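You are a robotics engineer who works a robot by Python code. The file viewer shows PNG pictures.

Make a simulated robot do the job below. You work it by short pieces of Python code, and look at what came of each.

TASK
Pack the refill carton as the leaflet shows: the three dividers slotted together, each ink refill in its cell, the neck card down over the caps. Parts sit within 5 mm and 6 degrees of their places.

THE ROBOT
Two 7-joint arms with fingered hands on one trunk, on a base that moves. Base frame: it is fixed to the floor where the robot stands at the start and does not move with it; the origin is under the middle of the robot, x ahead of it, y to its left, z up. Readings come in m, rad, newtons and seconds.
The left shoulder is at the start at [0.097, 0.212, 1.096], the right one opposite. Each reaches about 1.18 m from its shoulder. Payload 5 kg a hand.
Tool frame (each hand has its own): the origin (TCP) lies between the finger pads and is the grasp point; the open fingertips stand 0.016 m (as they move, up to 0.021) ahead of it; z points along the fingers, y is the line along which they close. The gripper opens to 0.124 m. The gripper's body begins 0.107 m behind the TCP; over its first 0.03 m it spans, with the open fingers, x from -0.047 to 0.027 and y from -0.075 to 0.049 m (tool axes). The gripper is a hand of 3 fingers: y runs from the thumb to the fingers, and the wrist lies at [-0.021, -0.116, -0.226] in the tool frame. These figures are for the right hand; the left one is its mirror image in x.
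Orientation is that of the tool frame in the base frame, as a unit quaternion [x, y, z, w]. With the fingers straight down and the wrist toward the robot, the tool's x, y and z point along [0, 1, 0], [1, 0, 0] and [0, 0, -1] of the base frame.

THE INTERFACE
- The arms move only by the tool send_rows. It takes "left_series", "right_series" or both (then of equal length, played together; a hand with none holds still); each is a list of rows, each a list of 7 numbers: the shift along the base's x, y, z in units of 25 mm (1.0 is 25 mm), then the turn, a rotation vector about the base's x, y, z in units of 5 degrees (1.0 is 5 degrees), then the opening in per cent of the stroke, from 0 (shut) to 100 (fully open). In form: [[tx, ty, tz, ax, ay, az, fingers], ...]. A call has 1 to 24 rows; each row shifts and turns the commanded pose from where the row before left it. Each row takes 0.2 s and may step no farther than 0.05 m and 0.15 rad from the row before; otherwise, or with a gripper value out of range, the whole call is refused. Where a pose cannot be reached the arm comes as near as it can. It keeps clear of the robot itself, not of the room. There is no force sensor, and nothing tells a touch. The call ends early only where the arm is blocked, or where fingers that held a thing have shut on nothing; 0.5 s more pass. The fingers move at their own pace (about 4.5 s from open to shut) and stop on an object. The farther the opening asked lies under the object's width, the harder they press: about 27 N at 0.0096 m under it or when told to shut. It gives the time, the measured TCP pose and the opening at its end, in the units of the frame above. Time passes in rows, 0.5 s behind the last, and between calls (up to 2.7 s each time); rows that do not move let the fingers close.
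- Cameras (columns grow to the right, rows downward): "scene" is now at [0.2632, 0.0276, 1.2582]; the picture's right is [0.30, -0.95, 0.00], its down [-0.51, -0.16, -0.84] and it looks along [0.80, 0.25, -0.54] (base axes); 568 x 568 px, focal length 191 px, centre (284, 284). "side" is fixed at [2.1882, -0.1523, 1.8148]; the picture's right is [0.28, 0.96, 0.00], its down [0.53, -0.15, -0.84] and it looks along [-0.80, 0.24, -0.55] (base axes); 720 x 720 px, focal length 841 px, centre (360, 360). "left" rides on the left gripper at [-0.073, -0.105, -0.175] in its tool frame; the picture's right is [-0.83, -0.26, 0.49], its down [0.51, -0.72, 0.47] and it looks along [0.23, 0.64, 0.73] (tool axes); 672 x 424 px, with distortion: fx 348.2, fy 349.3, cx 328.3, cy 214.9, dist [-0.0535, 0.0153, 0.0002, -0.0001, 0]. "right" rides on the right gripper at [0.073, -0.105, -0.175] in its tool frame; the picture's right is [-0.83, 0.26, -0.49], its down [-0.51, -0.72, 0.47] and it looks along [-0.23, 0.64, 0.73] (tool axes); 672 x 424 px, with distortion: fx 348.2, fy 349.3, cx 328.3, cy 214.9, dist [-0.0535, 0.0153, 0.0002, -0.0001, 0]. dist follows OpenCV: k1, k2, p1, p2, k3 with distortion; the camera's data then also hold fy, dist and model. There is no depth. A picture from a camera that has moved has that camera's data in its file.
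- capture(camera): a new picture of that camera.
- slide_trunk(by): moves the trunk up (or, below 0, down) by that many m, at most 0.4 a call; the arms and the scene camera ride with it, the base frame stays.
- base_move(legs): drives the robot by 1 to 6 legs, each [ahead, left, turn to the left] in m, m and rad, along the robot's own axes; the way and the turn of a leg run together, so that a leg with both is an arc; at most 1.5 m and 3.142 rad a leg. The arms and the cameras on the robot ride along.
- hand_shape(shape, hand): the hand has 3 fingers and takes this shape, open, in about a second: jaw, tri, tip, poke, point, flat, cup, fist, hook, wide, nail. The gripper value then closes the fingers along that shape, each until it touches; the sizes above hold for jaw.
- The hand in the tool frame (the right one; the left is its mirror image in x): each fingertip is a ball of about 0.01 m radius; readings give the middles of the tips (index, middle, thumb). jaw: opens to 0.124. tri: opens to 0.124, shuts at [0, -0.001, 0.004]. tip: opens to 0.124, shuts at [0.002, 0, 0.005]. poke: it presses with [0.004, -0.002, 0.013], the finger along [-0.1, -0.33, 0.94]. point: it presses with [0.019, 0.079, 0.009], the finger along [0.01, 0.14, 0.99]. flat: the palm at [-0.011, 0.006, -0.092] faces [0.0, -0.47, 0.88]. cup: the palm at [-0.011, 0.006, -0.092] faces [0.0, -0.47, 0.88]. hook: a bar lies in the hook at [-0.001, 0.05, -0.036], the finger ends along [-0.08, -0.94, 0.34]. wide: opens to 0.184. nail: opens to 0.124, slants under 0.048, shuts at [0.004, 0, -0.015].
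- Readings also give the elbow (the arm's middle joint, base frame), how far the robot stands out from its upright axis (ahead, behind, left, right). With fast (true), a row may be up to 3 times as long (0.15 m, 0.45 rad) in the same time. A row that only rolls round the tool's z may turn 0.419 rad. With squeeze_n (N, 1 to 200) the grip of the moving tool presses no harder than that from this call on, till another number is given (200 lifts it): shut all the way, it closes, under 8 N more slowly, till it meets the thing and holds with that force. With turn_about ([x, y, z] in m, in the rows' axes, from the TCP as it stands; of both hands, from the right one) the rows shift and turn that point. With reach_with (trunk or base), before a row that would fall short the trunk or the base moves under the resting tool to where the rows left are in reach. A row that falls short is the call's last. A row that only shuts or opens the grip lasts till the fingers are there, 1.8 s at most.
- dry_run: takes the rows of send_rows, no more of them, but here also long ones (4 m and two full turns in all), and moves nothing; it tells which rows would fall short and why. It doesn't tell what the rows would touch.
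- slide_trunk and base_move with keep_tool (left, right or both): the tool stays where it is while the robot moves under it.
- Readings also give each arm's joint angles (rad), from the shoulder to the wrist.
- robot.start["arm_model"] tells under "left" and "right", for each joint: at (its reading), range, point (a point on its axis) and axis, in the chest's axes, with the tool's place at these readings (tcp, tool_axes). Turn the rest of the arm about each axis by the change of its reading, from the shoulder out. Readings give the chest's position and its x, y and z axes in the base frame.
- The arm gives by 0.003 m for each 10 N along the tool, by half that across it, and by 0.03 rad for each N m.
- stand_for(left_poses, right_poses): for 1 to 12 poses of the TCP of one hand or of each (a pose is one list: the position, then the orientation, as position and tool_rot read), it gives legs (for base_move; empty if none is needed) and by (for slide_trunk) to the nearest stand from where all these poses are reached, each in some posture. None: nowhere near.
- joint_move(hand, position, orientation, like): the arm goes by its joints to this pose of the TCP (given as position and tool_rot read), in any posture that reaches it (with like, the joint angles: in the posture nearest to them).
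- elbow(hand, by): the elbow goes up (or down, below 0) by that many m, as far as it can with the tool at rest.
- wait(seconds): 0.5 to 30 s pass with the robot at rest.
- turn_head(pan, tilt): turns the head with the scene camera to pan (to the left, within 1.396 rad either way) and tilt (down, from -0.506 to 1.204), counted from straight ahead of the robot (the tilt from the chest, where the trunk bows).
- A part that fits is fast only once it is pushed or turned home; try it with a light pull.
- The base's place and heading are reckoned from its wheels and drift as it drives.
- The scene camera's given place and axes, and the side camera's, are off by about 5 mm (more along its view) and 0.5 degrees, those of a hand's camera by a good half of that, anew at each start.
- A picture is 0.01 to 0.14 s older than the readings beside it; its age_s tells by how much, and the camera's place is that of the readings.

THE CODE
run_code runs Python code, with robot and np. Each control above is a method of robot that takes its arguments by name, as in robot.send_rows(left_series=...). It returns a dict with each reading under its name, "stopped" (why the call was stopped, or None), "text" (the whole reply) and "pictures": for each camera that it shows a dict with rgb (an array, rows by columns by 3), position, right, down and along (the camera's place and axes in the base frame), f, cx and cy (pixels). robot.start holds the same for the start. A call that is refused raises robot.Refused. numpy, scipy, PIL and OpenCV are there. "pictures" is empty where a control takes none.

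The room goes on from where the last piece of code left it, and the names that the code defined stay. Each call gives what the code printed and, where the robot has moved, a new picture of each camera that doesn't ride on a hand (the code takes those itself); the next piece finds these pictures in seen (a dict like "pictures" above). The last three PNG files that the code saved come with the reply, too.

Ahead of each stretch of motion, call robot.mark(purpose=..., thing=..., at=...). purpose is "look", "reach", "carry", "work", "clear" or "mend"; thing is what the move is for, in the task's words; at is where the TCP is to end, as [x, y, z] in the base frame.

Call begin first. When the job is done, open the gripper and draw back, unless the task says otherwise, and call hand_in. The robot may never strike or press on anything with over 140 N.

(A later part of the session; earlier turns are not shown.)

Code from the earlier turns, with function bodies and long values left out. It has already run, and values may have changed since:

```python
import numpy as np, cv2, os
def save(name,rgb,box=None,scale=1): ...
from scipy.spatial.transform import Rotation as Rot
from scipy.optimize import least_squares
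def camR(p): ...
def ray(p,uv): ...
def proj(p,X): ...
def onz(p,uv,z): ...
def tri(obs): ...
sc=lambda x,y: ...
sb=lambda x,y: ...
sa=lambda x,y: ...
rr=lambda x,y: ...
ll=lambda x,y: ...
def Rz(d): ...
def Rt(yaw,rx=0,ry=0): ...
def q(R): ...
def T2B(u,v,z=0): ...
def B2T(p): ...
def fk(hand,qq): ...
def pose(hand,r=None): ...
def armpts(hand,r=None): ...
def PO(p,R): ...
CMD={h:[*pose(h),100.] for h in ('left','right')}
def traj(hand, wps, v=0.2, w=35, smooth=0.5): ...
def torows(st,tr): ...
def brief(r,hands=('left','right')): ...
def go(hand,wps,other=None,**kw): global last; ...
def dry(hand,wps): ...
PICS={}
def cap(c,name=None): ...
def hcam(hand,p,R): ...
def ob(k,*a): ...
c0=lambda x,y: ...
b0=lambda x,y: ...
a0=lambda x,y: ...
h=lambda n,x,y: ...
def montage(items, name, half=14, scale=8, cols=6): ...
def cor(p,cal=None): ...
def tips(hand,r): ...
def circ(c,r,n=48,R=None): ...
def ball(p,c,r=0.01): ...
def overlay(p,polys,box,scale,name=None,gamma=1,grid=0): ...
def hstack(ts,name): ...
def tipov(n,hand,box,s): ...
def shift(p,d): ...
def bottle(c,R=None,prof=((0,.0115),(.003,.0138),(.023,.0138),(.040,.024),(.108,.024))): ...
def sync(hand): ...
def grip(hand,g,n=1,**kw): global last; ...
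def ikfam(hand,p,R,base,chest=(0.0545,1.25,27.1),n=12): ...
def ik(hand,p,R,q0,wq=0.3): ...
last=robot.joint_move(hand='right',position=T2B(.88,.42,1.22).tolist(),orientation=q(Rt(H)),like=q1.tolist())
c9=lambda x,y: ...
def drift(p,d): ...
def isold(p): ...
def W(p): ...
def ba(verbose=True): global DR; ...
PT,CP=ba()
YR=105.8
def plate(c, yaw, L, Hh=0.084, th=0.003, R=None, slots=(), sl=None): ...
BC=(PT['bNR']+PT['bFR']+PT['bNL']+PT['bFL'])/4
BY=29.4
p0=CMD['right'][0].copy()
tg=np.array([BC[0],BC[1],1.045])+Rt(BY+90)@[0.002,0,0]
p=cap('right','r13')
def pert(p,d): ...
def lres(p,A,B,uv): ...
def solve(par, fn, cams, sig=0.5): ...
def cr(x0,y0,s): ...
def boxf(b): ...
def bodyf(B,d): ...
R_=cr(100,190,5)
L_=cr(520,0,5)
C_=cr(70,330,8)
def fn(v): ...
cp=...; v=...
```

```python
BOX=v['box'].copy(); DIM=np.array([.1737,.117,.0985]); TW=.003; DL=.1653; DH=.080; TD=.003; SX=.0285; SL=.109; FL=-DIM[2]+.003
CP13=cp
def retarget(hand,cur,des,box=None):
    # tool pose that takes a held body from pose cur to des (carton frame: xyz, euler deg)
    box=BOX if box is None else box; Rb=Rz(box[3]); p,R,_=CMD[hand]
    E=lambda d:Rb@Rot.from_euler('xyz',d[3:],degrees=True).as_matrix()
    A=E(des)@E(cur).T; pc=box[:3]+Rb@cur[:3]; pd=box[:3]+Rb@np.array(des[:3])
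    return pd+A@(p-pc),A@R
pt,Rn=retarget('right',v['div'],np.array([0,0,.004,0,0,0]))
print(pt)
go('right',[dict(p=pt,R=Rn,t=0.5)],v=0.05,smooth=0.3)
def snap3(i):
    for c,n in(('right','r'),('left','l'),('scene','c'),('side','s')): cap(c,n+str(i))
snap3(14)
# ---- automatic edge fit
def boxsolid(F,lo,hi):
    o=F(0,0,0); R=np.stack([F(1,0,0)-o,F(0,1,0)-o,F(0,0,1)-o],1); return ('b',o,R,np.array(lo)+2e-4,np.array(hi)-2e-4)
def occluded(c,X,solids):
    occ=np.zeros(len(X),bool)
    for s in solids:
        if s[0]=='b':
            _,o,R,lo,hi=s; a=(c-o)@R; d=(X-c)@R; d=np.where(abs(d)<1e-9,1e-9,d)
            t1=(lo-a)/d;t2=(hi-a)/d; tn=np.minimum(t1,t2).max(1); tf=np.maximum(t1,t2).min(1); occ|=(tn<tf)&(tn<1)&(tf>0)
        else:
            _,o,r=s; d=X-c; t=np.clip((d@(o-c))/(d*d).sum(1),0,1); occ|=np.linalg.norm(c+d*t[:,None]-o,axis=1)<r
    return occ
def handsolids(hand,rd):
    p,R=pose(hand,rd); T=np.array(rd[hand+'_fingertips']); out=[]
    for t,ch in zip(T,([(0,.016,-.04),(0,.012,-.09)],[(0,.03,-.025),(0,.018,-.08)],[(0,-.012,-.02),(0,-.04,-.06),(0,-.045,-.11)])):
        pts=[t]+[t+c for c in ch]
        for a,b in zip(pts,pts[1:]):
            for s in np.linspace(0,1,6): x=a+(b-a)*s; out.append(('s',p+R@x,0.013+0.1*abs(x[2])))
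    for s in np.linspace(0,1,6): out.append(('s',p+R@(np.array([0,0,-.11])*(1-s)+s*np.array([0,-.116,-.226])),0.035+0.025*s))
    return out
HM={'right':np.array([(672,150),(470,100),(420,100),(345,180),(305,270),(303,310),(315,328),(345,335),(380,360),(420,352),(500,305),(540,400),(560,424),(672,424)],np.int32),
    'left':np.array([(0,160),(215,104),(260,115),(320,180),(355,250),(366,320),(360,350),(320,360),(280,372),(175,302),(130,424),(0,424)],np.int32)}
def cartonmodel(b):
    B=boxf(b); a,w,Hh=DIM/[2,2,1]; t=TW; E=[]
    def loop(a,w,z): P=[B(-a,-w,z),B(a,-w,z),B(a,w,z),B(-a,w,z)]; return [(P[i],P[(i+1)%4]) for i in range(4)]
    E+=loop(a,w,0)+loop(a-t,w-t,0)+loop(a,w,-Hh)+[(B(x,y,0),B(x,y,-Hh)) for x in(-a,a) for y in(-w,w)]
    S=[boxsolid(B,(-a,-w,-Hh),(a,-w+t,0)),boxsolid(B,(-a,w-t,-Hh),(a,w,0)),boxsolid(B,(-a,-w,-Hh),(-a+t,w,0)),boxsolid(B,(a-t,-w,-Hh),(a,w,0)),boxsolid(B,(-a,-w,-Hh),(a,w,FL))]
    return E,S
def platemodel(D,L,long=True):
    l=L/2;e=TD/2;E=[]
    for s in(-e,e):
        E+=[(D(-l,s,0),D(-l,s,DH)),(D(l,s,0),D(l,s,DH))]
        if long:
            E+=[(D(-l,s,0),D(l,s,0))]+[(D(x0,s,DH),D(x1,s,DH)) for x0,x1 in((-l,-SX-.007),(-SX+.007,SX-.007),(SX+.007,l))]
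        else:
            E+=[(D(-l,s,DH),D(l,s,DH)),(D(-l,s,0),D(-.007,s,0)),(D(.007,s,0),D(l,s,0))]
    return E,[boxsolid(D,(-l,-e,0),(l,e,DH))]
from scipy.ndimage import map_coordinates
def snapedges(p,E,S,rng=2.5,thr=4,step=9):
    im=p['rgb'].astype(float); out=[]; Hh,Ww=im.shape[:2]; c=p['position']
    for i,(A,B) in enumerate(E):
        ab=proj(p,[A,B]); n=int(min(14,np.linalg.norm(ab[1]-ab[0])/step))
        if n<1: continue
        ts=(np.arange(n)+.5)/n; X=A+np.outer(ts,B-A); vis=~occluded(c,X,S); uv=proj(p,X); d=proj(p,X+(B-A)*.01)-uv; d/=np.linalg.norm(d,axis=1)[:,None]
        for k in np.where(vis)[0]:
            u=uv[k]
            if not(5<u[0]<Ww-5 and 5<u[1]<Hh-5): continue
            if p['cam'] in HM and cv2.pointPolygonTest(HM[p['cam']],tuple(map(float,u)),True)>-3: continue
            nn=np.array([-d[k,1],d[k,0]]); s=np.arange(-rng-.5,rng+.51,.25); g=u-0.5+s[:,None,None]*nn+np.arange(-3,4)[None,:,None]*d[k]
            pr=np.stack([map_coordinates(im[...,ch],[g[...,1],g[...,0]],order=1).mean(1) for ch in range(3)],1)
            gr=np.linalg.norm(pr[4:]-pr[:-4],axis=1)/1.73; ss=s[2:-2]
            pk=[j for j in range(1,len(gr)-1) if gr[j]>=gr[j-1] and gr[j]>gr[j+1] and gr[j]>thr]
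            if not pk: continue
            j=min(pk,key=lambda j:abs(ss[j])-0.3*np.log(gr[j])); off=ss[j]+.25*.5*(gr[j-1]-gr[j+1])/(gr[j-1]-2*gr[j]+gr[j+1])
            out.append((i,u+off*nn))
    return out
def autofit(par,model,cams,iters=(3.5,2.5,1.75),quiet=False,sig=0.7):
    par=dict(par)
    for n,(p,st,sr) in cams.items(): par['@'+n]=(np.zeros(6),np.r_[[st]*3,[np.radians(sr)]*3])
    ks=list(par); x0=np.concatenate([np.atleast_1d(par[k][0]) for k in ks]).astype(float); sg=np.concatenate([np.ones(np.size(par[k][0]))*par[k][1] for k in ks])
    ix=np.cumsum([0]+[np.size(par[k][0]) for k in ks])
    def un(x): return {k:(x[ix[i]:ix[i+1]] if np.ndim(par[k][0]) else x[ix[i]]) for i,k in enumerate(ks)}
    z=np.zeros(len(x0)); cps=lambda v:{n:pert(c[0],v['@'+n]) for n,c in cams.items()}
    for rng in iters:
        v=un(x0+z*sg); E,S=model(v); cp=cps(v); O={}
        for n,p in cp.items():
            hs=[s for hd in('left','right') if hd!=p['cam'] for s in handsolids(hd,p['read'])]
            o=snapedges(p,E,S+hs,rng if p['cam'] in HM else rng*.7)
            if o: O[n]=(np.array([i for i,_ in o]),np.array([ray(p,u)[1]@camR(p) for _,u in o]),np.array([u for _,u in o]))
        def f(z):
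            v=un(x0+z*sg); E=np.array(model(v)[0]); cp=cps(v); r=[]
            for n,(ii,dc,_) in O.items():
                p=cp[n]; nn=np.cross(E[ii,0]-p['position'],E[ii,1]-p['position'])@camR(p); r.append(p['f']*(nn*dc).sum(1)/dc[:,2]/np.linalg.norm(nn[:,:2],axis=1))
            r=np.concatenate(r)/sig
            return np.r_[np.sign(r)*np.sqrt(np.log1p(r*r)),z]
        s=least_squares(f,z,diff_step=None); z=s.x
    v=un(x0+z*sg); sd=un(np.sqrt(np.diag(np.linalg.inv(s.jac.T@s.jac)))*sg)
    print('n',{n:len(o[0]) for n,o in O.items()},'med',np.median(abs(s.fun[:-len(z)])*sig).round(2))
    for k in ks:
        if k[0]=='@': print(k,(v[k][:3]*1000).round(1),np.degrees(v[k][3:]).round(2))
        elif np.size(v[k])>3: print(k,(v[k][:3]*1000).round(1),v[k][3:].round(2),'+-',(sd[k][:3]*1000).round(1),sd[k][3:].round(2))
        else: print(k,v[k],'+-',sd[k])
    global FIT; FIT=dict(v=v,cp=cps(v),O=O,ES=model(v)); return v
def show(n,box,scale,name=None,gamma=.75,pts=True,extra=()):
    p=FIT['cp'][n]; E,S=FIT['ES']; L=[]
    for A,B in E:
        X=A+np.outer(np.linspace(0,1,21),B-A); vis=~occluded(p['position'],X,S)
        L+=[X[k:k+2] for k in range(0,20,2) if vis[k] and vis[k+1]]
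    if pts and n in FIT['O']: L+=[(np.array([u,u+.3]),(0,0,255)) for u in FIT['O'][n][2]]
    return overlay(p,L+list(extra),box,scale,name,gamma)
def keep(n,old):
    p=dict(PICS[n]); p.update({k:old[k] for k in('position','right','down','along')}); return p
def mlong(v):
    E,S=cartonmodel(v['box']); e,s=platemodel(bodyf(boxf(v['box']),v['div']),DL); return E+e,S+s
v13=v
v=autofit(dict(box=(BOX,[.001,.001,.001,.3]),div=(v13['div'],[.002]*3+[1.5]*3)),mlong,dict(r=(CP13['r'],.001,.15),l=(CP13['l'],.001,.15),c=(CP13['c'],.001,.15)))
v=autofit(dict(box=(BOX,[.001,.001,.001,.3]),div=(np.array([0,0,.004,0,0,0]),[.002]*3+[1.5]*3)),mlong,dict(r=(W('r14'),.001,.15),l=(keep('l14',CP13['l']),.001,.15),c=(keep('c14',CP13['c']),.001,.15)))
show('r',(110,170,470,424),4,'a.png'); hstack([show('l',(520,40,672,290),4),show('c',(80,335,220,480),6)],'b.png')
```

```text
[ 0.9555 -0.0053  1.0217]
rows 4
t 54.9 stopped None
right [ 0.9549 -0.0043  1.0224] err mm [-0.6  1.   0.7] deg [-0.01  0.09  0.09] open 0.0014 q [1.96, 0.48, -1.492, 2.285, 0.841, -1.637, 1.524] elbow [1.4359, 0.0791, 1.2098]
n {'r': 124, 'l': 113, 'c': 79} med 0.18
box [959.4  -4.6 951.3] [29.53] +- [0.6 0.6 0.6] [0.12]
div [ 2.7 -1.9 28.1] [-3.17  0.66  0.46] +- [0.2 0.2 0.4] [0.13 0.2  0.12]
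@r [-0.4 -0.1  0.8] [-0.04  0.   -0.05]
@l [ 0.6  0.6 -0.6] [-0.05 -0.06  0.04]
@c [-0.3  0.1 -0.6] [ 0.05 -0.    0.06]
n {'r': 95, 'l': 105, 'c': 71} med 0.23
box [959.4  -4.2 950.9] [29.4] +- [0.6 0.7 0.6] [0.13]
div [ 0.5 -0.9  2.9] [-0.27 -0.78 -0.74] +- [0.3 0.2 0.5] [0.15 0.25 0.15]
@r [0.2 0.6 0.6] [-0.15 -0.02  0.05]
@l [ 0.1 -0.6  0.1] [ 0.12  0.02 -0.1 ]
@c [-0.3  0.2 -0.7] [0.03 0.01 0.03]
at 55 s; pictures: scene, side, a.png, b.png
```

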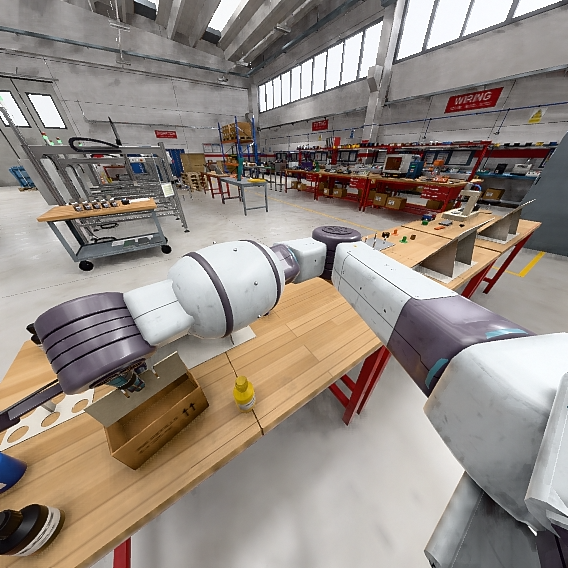

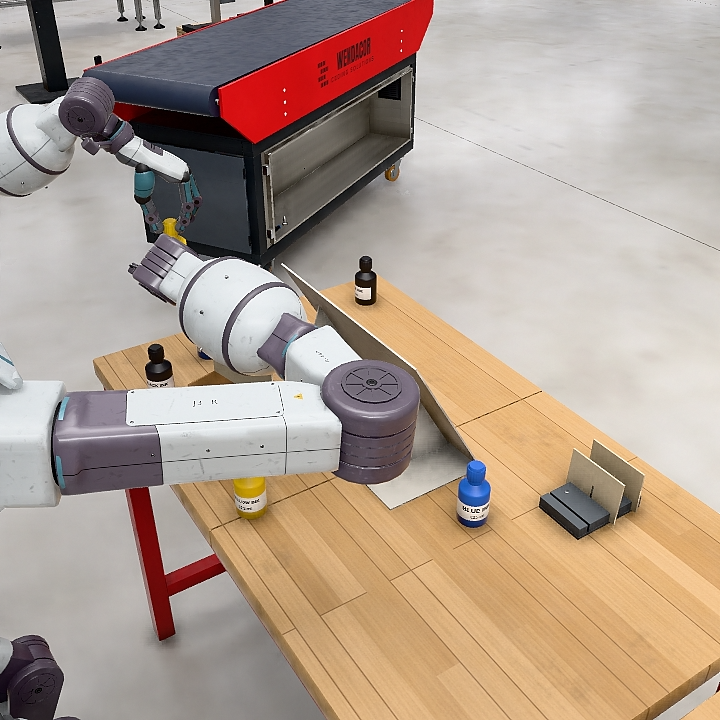

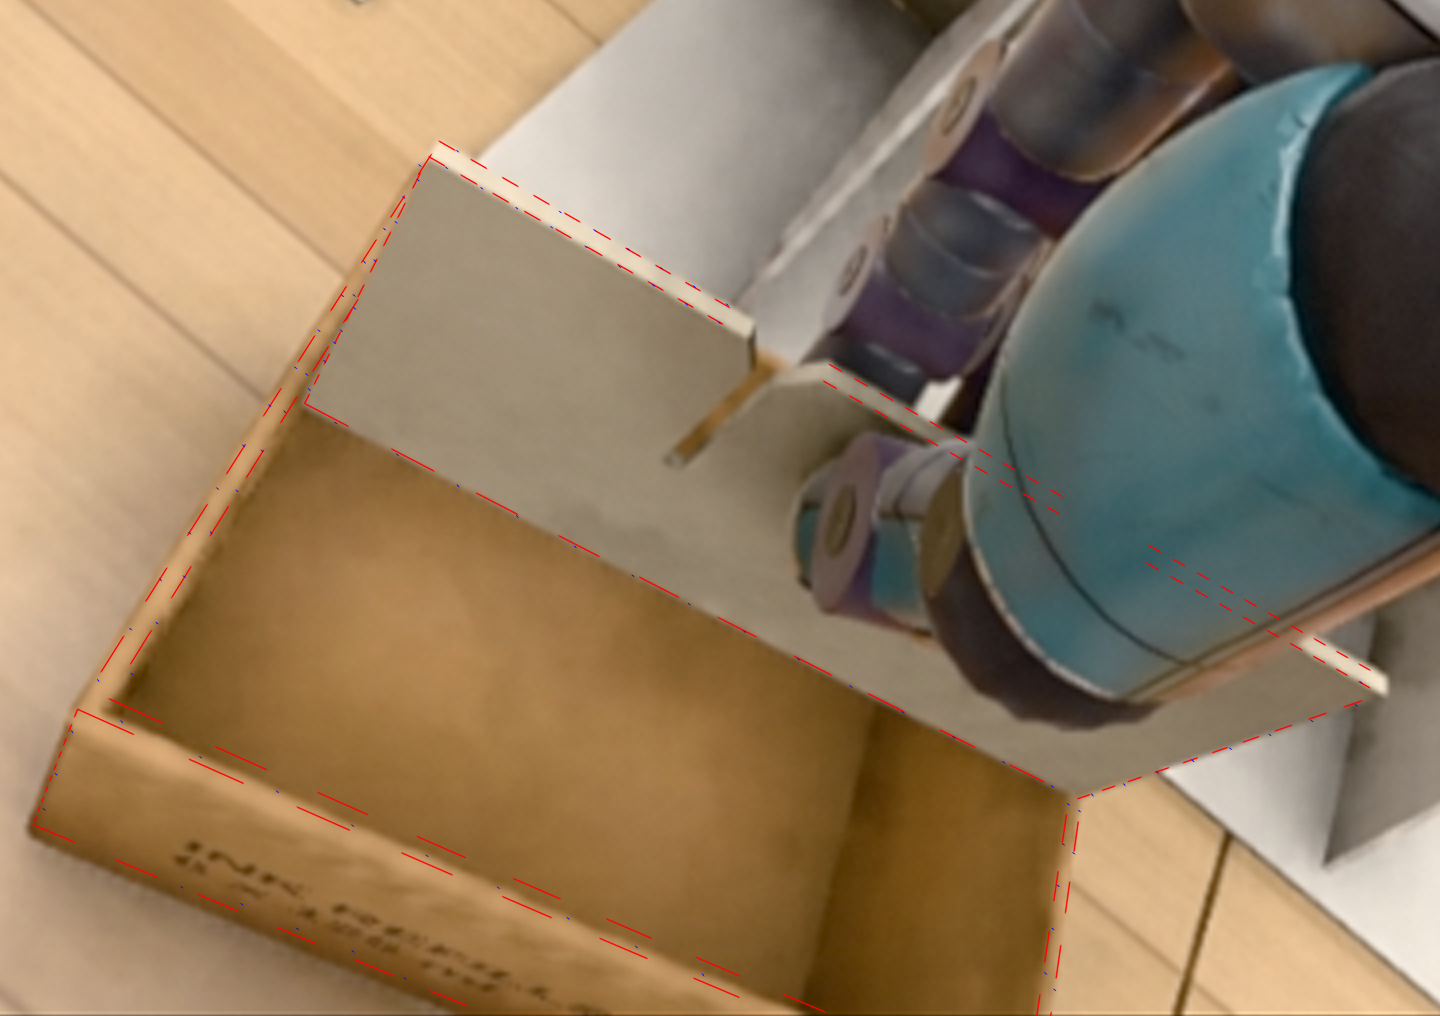

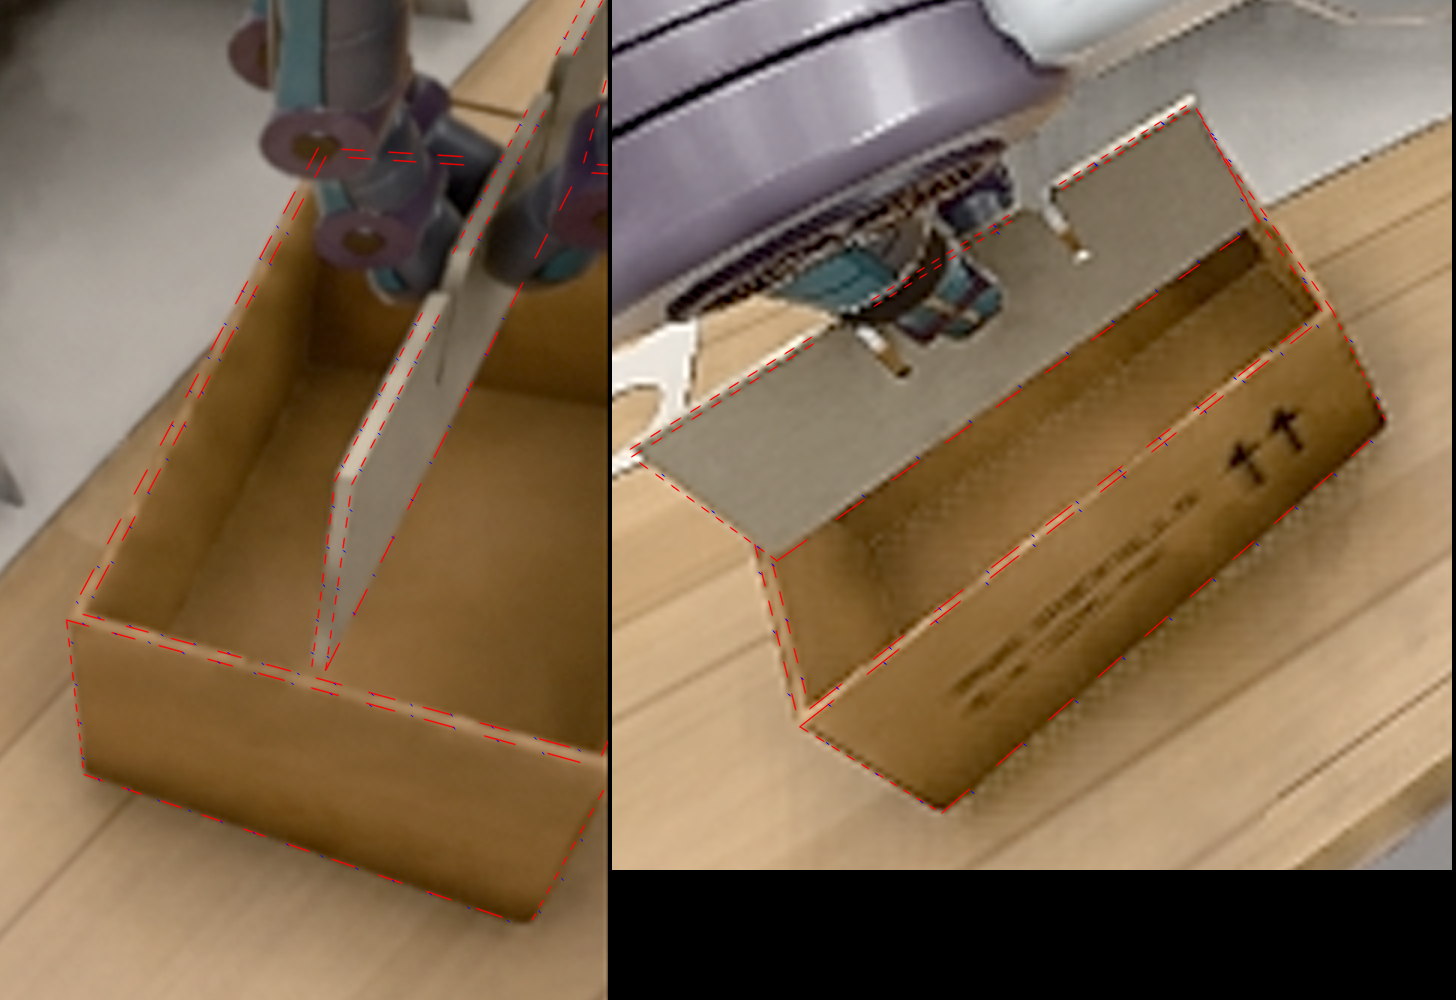

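```python
def cartonmodel(b):
    B=boxf(b); a,w,Hh=DIM/[2,2,1]; t=TW; E=[]
    def loop(a,w,z): P=[B(-a,-w,z),B(a,-w,z),B(a,w,z),B(-a,w,z)]; return [(P[i],P[(i+1)%4]) for i in range(4)]
    E+=loop(a-t,w-t,0)+loop(a,w,-Hh)+[(B(x,y,0),B(x,y,-Hh)) for x in(-a,a) for y in(-w,w)]
    S=[boxsolid(B,(-a,-w,-Hh),(a,-w+t,0)),boxsolid(B,(-a,w-t,-Hh),(a,w,0)),boxsolid(B,(-a,-w,-Hh),(-a+t,w,0)),boxsolid(B,(a-t,-w,-Hh),(a,w,0)),boxsolid(B,(-a,-w,-Hh),(a,w,FL))]
    return E,S
import inspect
def snapedges(p,E,S,rng=2.5,thr=4,step=9):
    im=p['rgb'].astype(float); out=[]; Hh,Ww=im.shape[:2]; c=p['position']
    for i,(A,B) in enumerate(E):
        ab=proj(p,[A,B]); ln=np.linalg.norm(ab[1]-ab[0]); n=int(min(14,max(1,ln/step)))
        if ln<2: continue
        ts=(np.arange(n)+.5)/n; X=A+np.outer(ts,B-A); vis=~occluded(c,X,S); uv=proj(p,X); d=proj(p,X+(B-A)*.01)-uv; d/=np.linalg.norm(d,axis=1)[:,None]
        for k in np.where(vis)[0]:
            u=uv[k]
            if not(5<u[0]<Ww-5 and 5<u[1]<Hh-5): continue
            if p['cam'] in HM and cv2.pointPolygonTest(HM[p['cam']],tuple(map(float,u)),True)>-3: continue
            m=3 if ln>12 else 1
            nn=np.array([-d[k,1],d[k,0]]); s=np.arange(-rng-.5,rng+.51,.25); g=u-0.5+s[:,None,None]*nn+np.arange(-m,m+1)[None,:,None]*d[k]
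            pr=np.stack([map_coordinates(im[...,ch],[g[...,1],g[...,0]],order=1).mean(1) for ch in range(3)],1)
            gr=np.linalg.norm(pr[4:]-pr[:-4],axis=1)/1.73; ss=s[2:-2]
            pk=[j for j in range(1,len(gr)-1) if gr[j]>=gr[j-1] and gr[j]>gr[j+1] and gr[j]>thr]
            if not pk: continue
            j=min(pk,key=lambda j:abs(ss[j])-1.5*np.log(gr[j])); off=ss[j]+.25*.5*(gr[j-1]-gr[j+1])/(gr[j-1]-2*gr[j]+gr[j+1])
            out.append((i,u+off*nn))
    return out
def cams3(i,ref): return dict(r=(W('r%d'%i),.001,.15),l=(keep('l%d'%i,ref['l']),.001,.15),c=(keep('c%d'%i,ref['c']),.001,.15))
v=autofit(dict(box=(BOX,[.001,.001,.001,.3]),div=(np.array([0,0,.004,0,0,0]),[.002]*3+[1.5]*3)),mlong,cams3(14,CP13),iters=(5,3.5,2.5,1.75))
show('r',(110,170,470,424),4,'a.png')
```

```text
n {'r': 81, 'l': 84, 'c': 53} med 0.16
box [959.6  -5.  951.7] [29.48] +- [0.6 0.6 0.6] [0.14]
div [0.5 0.2 3.7] [-0.09 -0.46 -0.54] +- [0.2 0.2 0.5] [0.13 0.22 0.15]
@r [-0.4  1.1  0.2] [ 0.04  0.02 -0.05]
@l [ 0.5  0.1 -0.6] [-0.03 -0.05  0.06]
@c [-0.3 -0.1 -0.5] [0.01 0.03 0.05]
at 55 s; pictures: a.png
```

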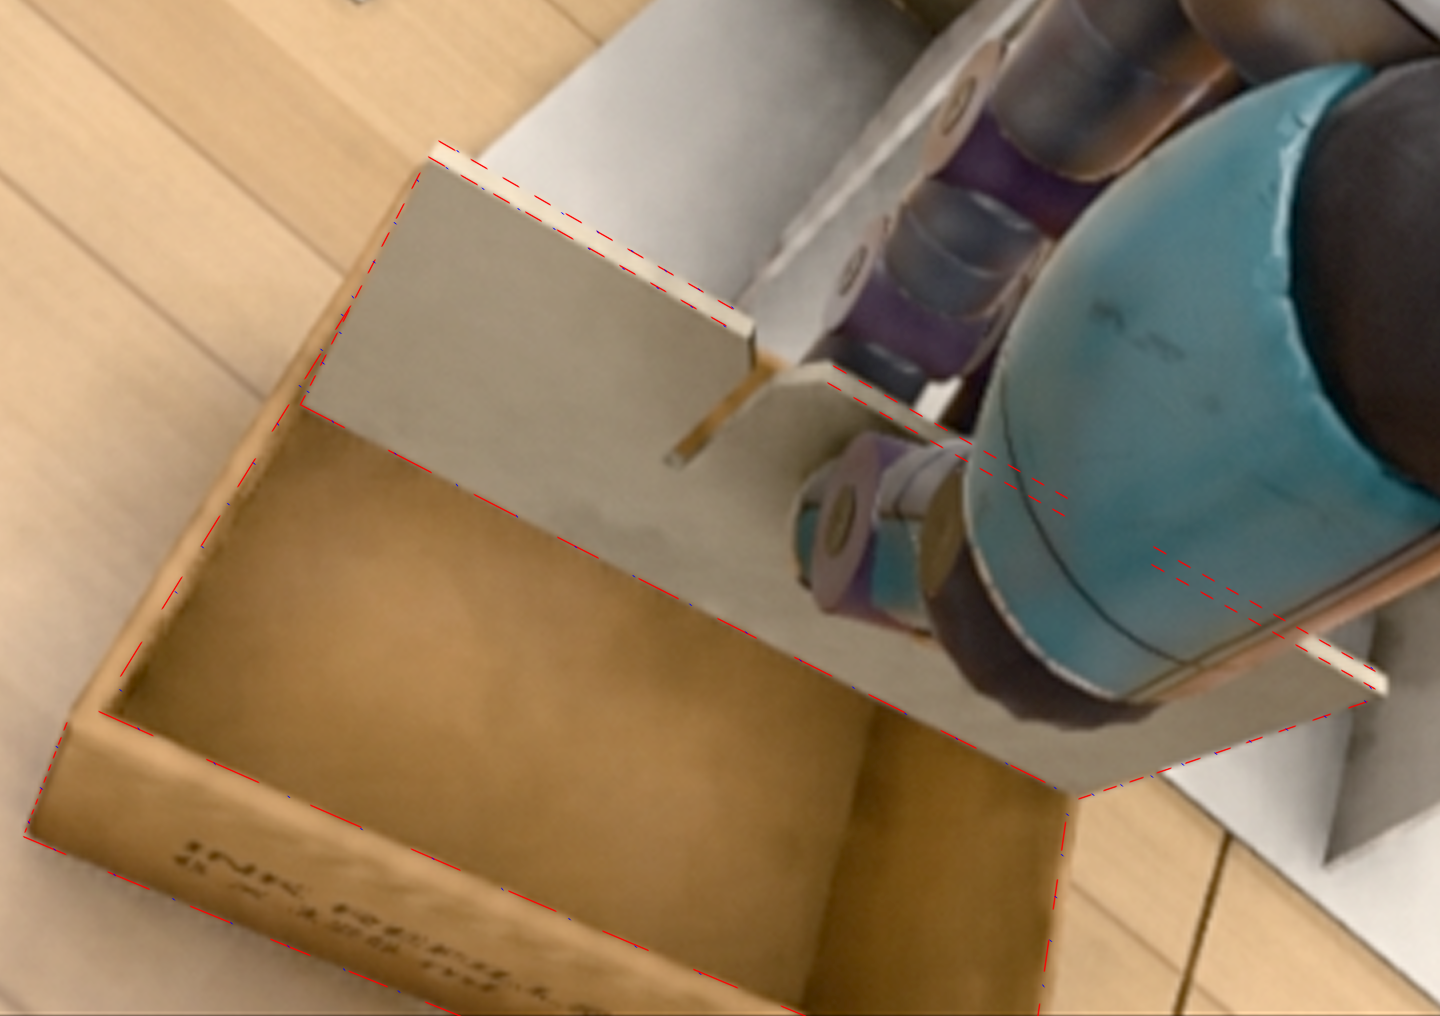

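```python
CP14=FIT['cp']; BOX=v['box'].copy()
cur=v['div'].copy(); cur[4]*=.5
pt,Rn=retarget('right',cur,np.array([0,0,-.012,0,0,0]))
go('right',[dict(p=pt+[0,0,.0145],R=Rn,t=.15),dict(p=pt)],v=0.03,smooth=0.2)
snap3(15)
v=autofit(dict(box=(BOX,[.001,.001,.001,.3]),div=(np.array([0,0,-.012,0,0,0]),[.002]*3+[1.5]*3)),mlong,cams3(15,CP14),iters=(5,3.5,2.5,1.75))
show('r',(110,170,470,424),4,'a.png'); hstack([show('l',(520,40,672,290),4),show('c',(80,335,220,480),6)],'b.png')
```

```text
rows 5
t 56.1 stopped None
right [ 0.9538 -0.0035  1.0067] err mm [-1.6  2.2  0.7] deg [ 0.03 -0.17  0.16] open 0.0014 q [1.937, 0.483, -1.51, 2.283, 0.81, -1.62, 1.517] elbow [1.4363, 0.0751, 1.1945]
n {'r': 85, 'l': 84, 'c': 53} med 0.16
box [959.5  -5.7 952.4] [29.43] +- [0.6 0.6 0.6] [0.13]
div [  1.6   1.2 -11.4] [-0.02 -0.75 -0.13] +- [0.3 0.2 0.5] [0.13 0.25 0.15]
@r [-0.3  1.1 -0.4] [-0.07 -0.08  0.05]
@l [ 0.4 -0.4 -0.1] [ 0.03  0.05 -0.05]
@c [-0.  -0.1 -0.2] [-0.    0.04 -0.02]
at 56 s; pictures: scene, side, a.png, b.png
```

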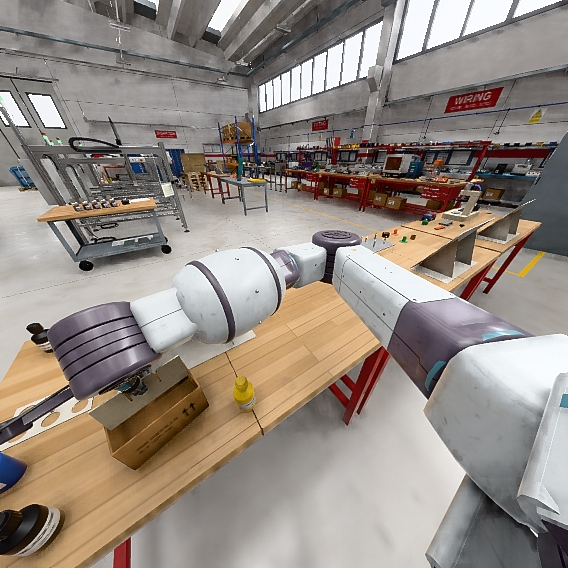

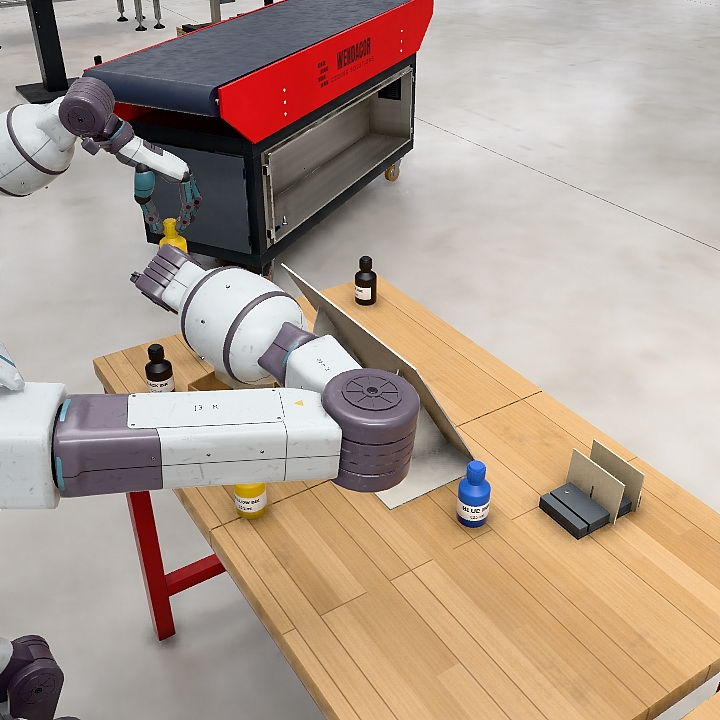

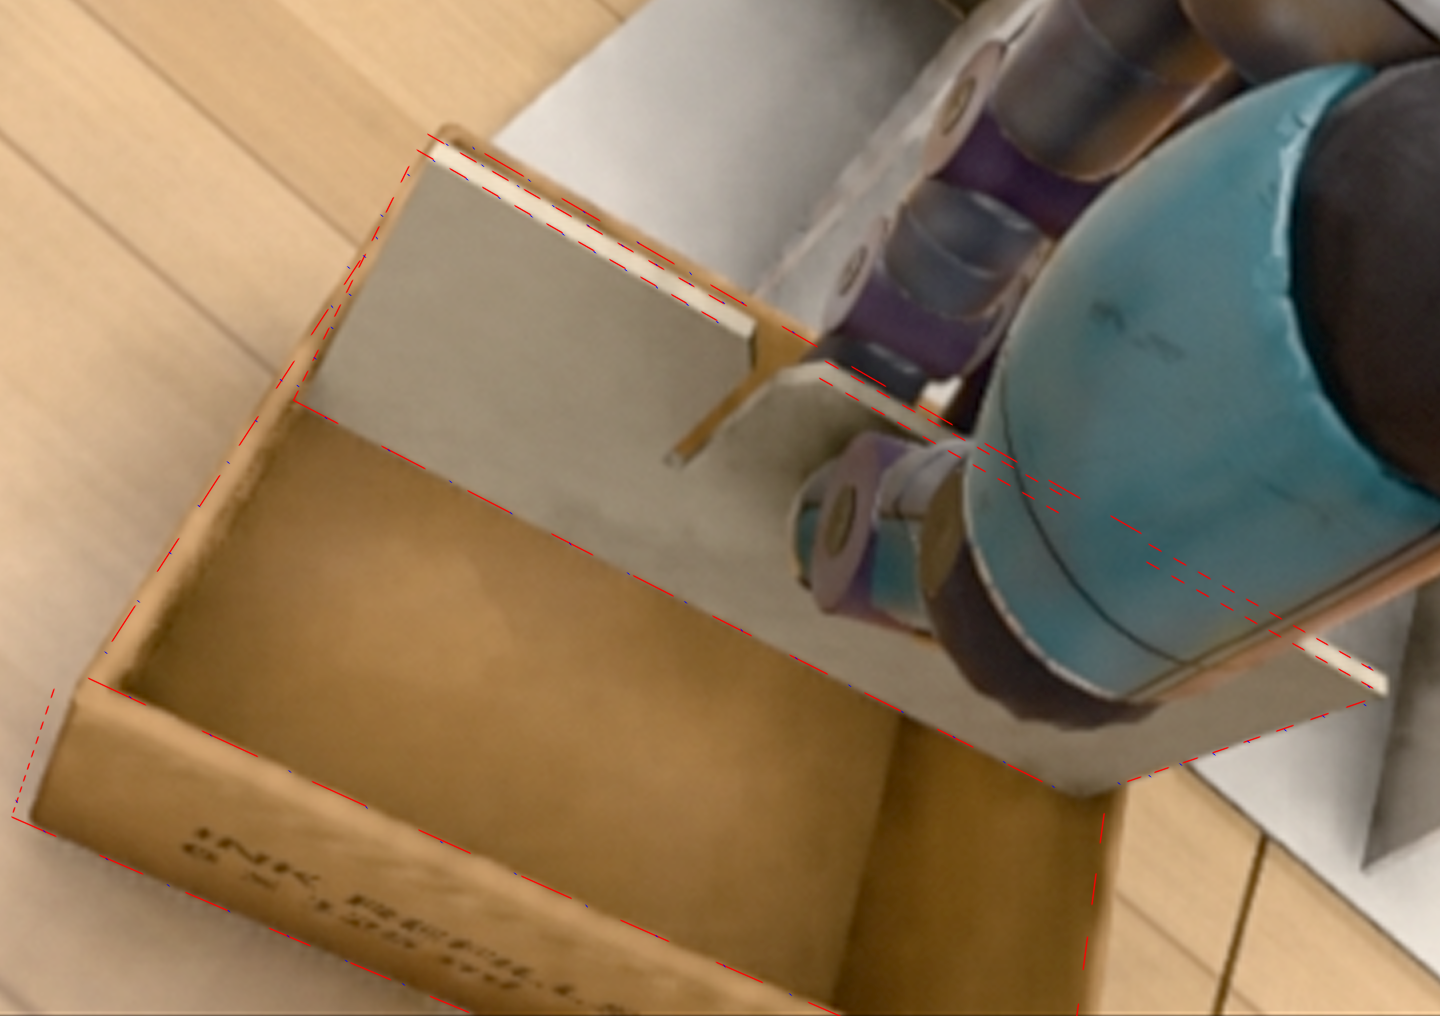

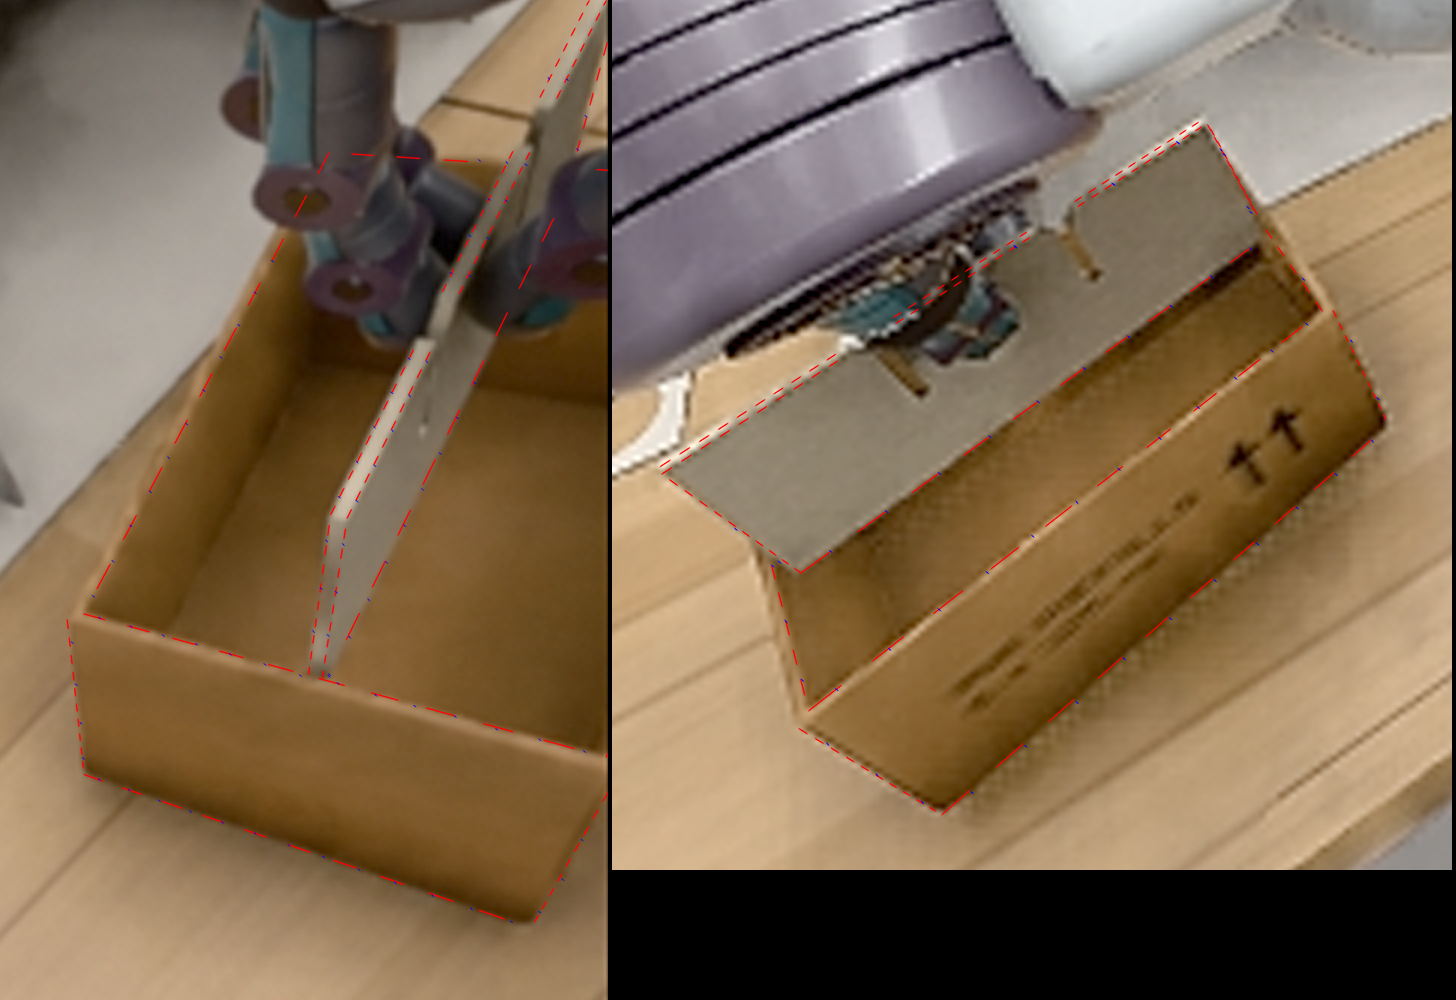

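```python
go('right',[dict(p=CMD['right'][0]+[0,0,FL+.004+.012])],v=0.07,smooth=0.4)
snap3(16)
def coarse(p,E,S,rng=6):
    # shift the camera sideways so that the model edges fall on the picture's edges
    im=cv2.GaussianBlur(p['rgb'].astype(np.float32),(0,0),0.7); gx=cv2.Sobel(im,cv2.CV_32F,1,0)/8; gy=cv2.Sobel(im,cv2.CV_32F,0,1)/8; U=[];N=[]
    S=S+[s for hd in('left','right') if hd!=p['cam'] for s in handsolids(hd,p['read'])]
    for A,B in E:
        ab=proj(p,[A,B]); n=int(min(25,max(1,np.linalg.norm(ab[1]-ab[0])/4))); X=A+np.outer((np.arange(n)+.5)/n,B-A); X=X[~occluded(p['position'],X,S)]
        if not len(X): continue
        uv=proj(p,X); d=proj(p,X+(B-A)*.01)-uv; d/=np.linalg.norm(d,axis=1)[:,None]
        for u,dd in zip(uv,d):
            if p['cam'] in HM and cv2.pointPolygonTest(HM[p['cam']],tuple(map(float,u)),True)>-6: continue
            U.append(u);N.append([-dd[1],dd[0]])
    U=np.array(U);N=np.array(N); best=(-1,)
    for dx in np.arange(-rng,rng+.1,.5):
        for dy in np.arange(-rng,rng+.1,.5):
            co=[U[:,1]+dy-.5,U[:,0]+dx-.5]
            g=np.sqrt(sum((map_coordinates(gx[...,c],co,order=1)*N[:,0]+map_coordinates(gy[...,c],co,order=1)*N[:,1])**2 for c in range(3)))
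            sco=np.sqrt(g).sum()*(1-0.0015*(dx*dx+dy*dy))
            if sco>best[0]: best=(sco,dx,dy)
    dist=np.dot(np.mean(E,axis=(0,1))-p['position'],p['along']); e=dict(p); e['position']=p['position']-(best[1]*p['right']+best[2]*p['down'])*dist/p['f']; print('coarse',p['cam'],best[1:]); return e
def cams3(i,ref,ES=None):
    d=dict(r=(W('r%d'%i),.001,.15),l=(keep('l%d'%i,ref['l']),.001,.15),c=(keep('c%d'%i,ref['c']),.001,.15))
    if ES: d={n:(coarse(c[0],*ES,rng=6 if n=='r' else 2),)+c[1:] for n,c in d.items()}
    return d
BOX=np.array([.9594,-.0045,.9513,29.5])
d0=np.array([0,0,FL+.004,0,0,0])
v=autofit(dict(box=(BOX,[.001,.001,.001,.3]),div=(d0,[.002]*3+[1.5]*3)),mlong,cams3(16,CP14,mlong(dict(box=BOX,div=d0))),iters=(2.5,2,1.75))
show('r',(110,100,470,424),4,'a.png'); hstack([show('l',(520,40,672,290),4),show('c',(80,335,220,480),6)],'b.png')
```

```text
rows 8
t 58.1 stopped None
right [ 0.9547 -0.0068  0.9267] err mm [-0.7 -1.1  0.2] deg [-0.08 -0.19  0.05] open 0.0014 q [1.834, 0.487, -1.613, 2.262, 0.642, -1.564, 1.543] elbow [1.4428, 0.0678, 1.1507]
coarse right (np.float64(0.5), np.float64(0.5))
coarse left (np.float64(0.5), np.float64(0.0))
coarse scene (np.float64(0.0), np.float64(0.0))
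n {'r': 76, 'l': 59, 'c': 27} med 0.2
box [959.6  -4.7 951.5] [29.51] +- [0.6 0.6 0.6] [0.13]
div [ -0.7  -0.2 -90.5] [-0.09 -0.25  0.03] +- [0.3 0.3 0.5] [0.2  0.3  0.21]
@r [-0.5 -0.1  0.4] [-0.03 -0.06  0.05]
@l [ 0.4  0.1 -0.5] [ 0.03 -0.04 -0.02]
@c [-0.1  0.2 -0.1] [ 0.04  0.03 -0.02]
at 58 s; pictures: scene, side, a.png, b.png
```

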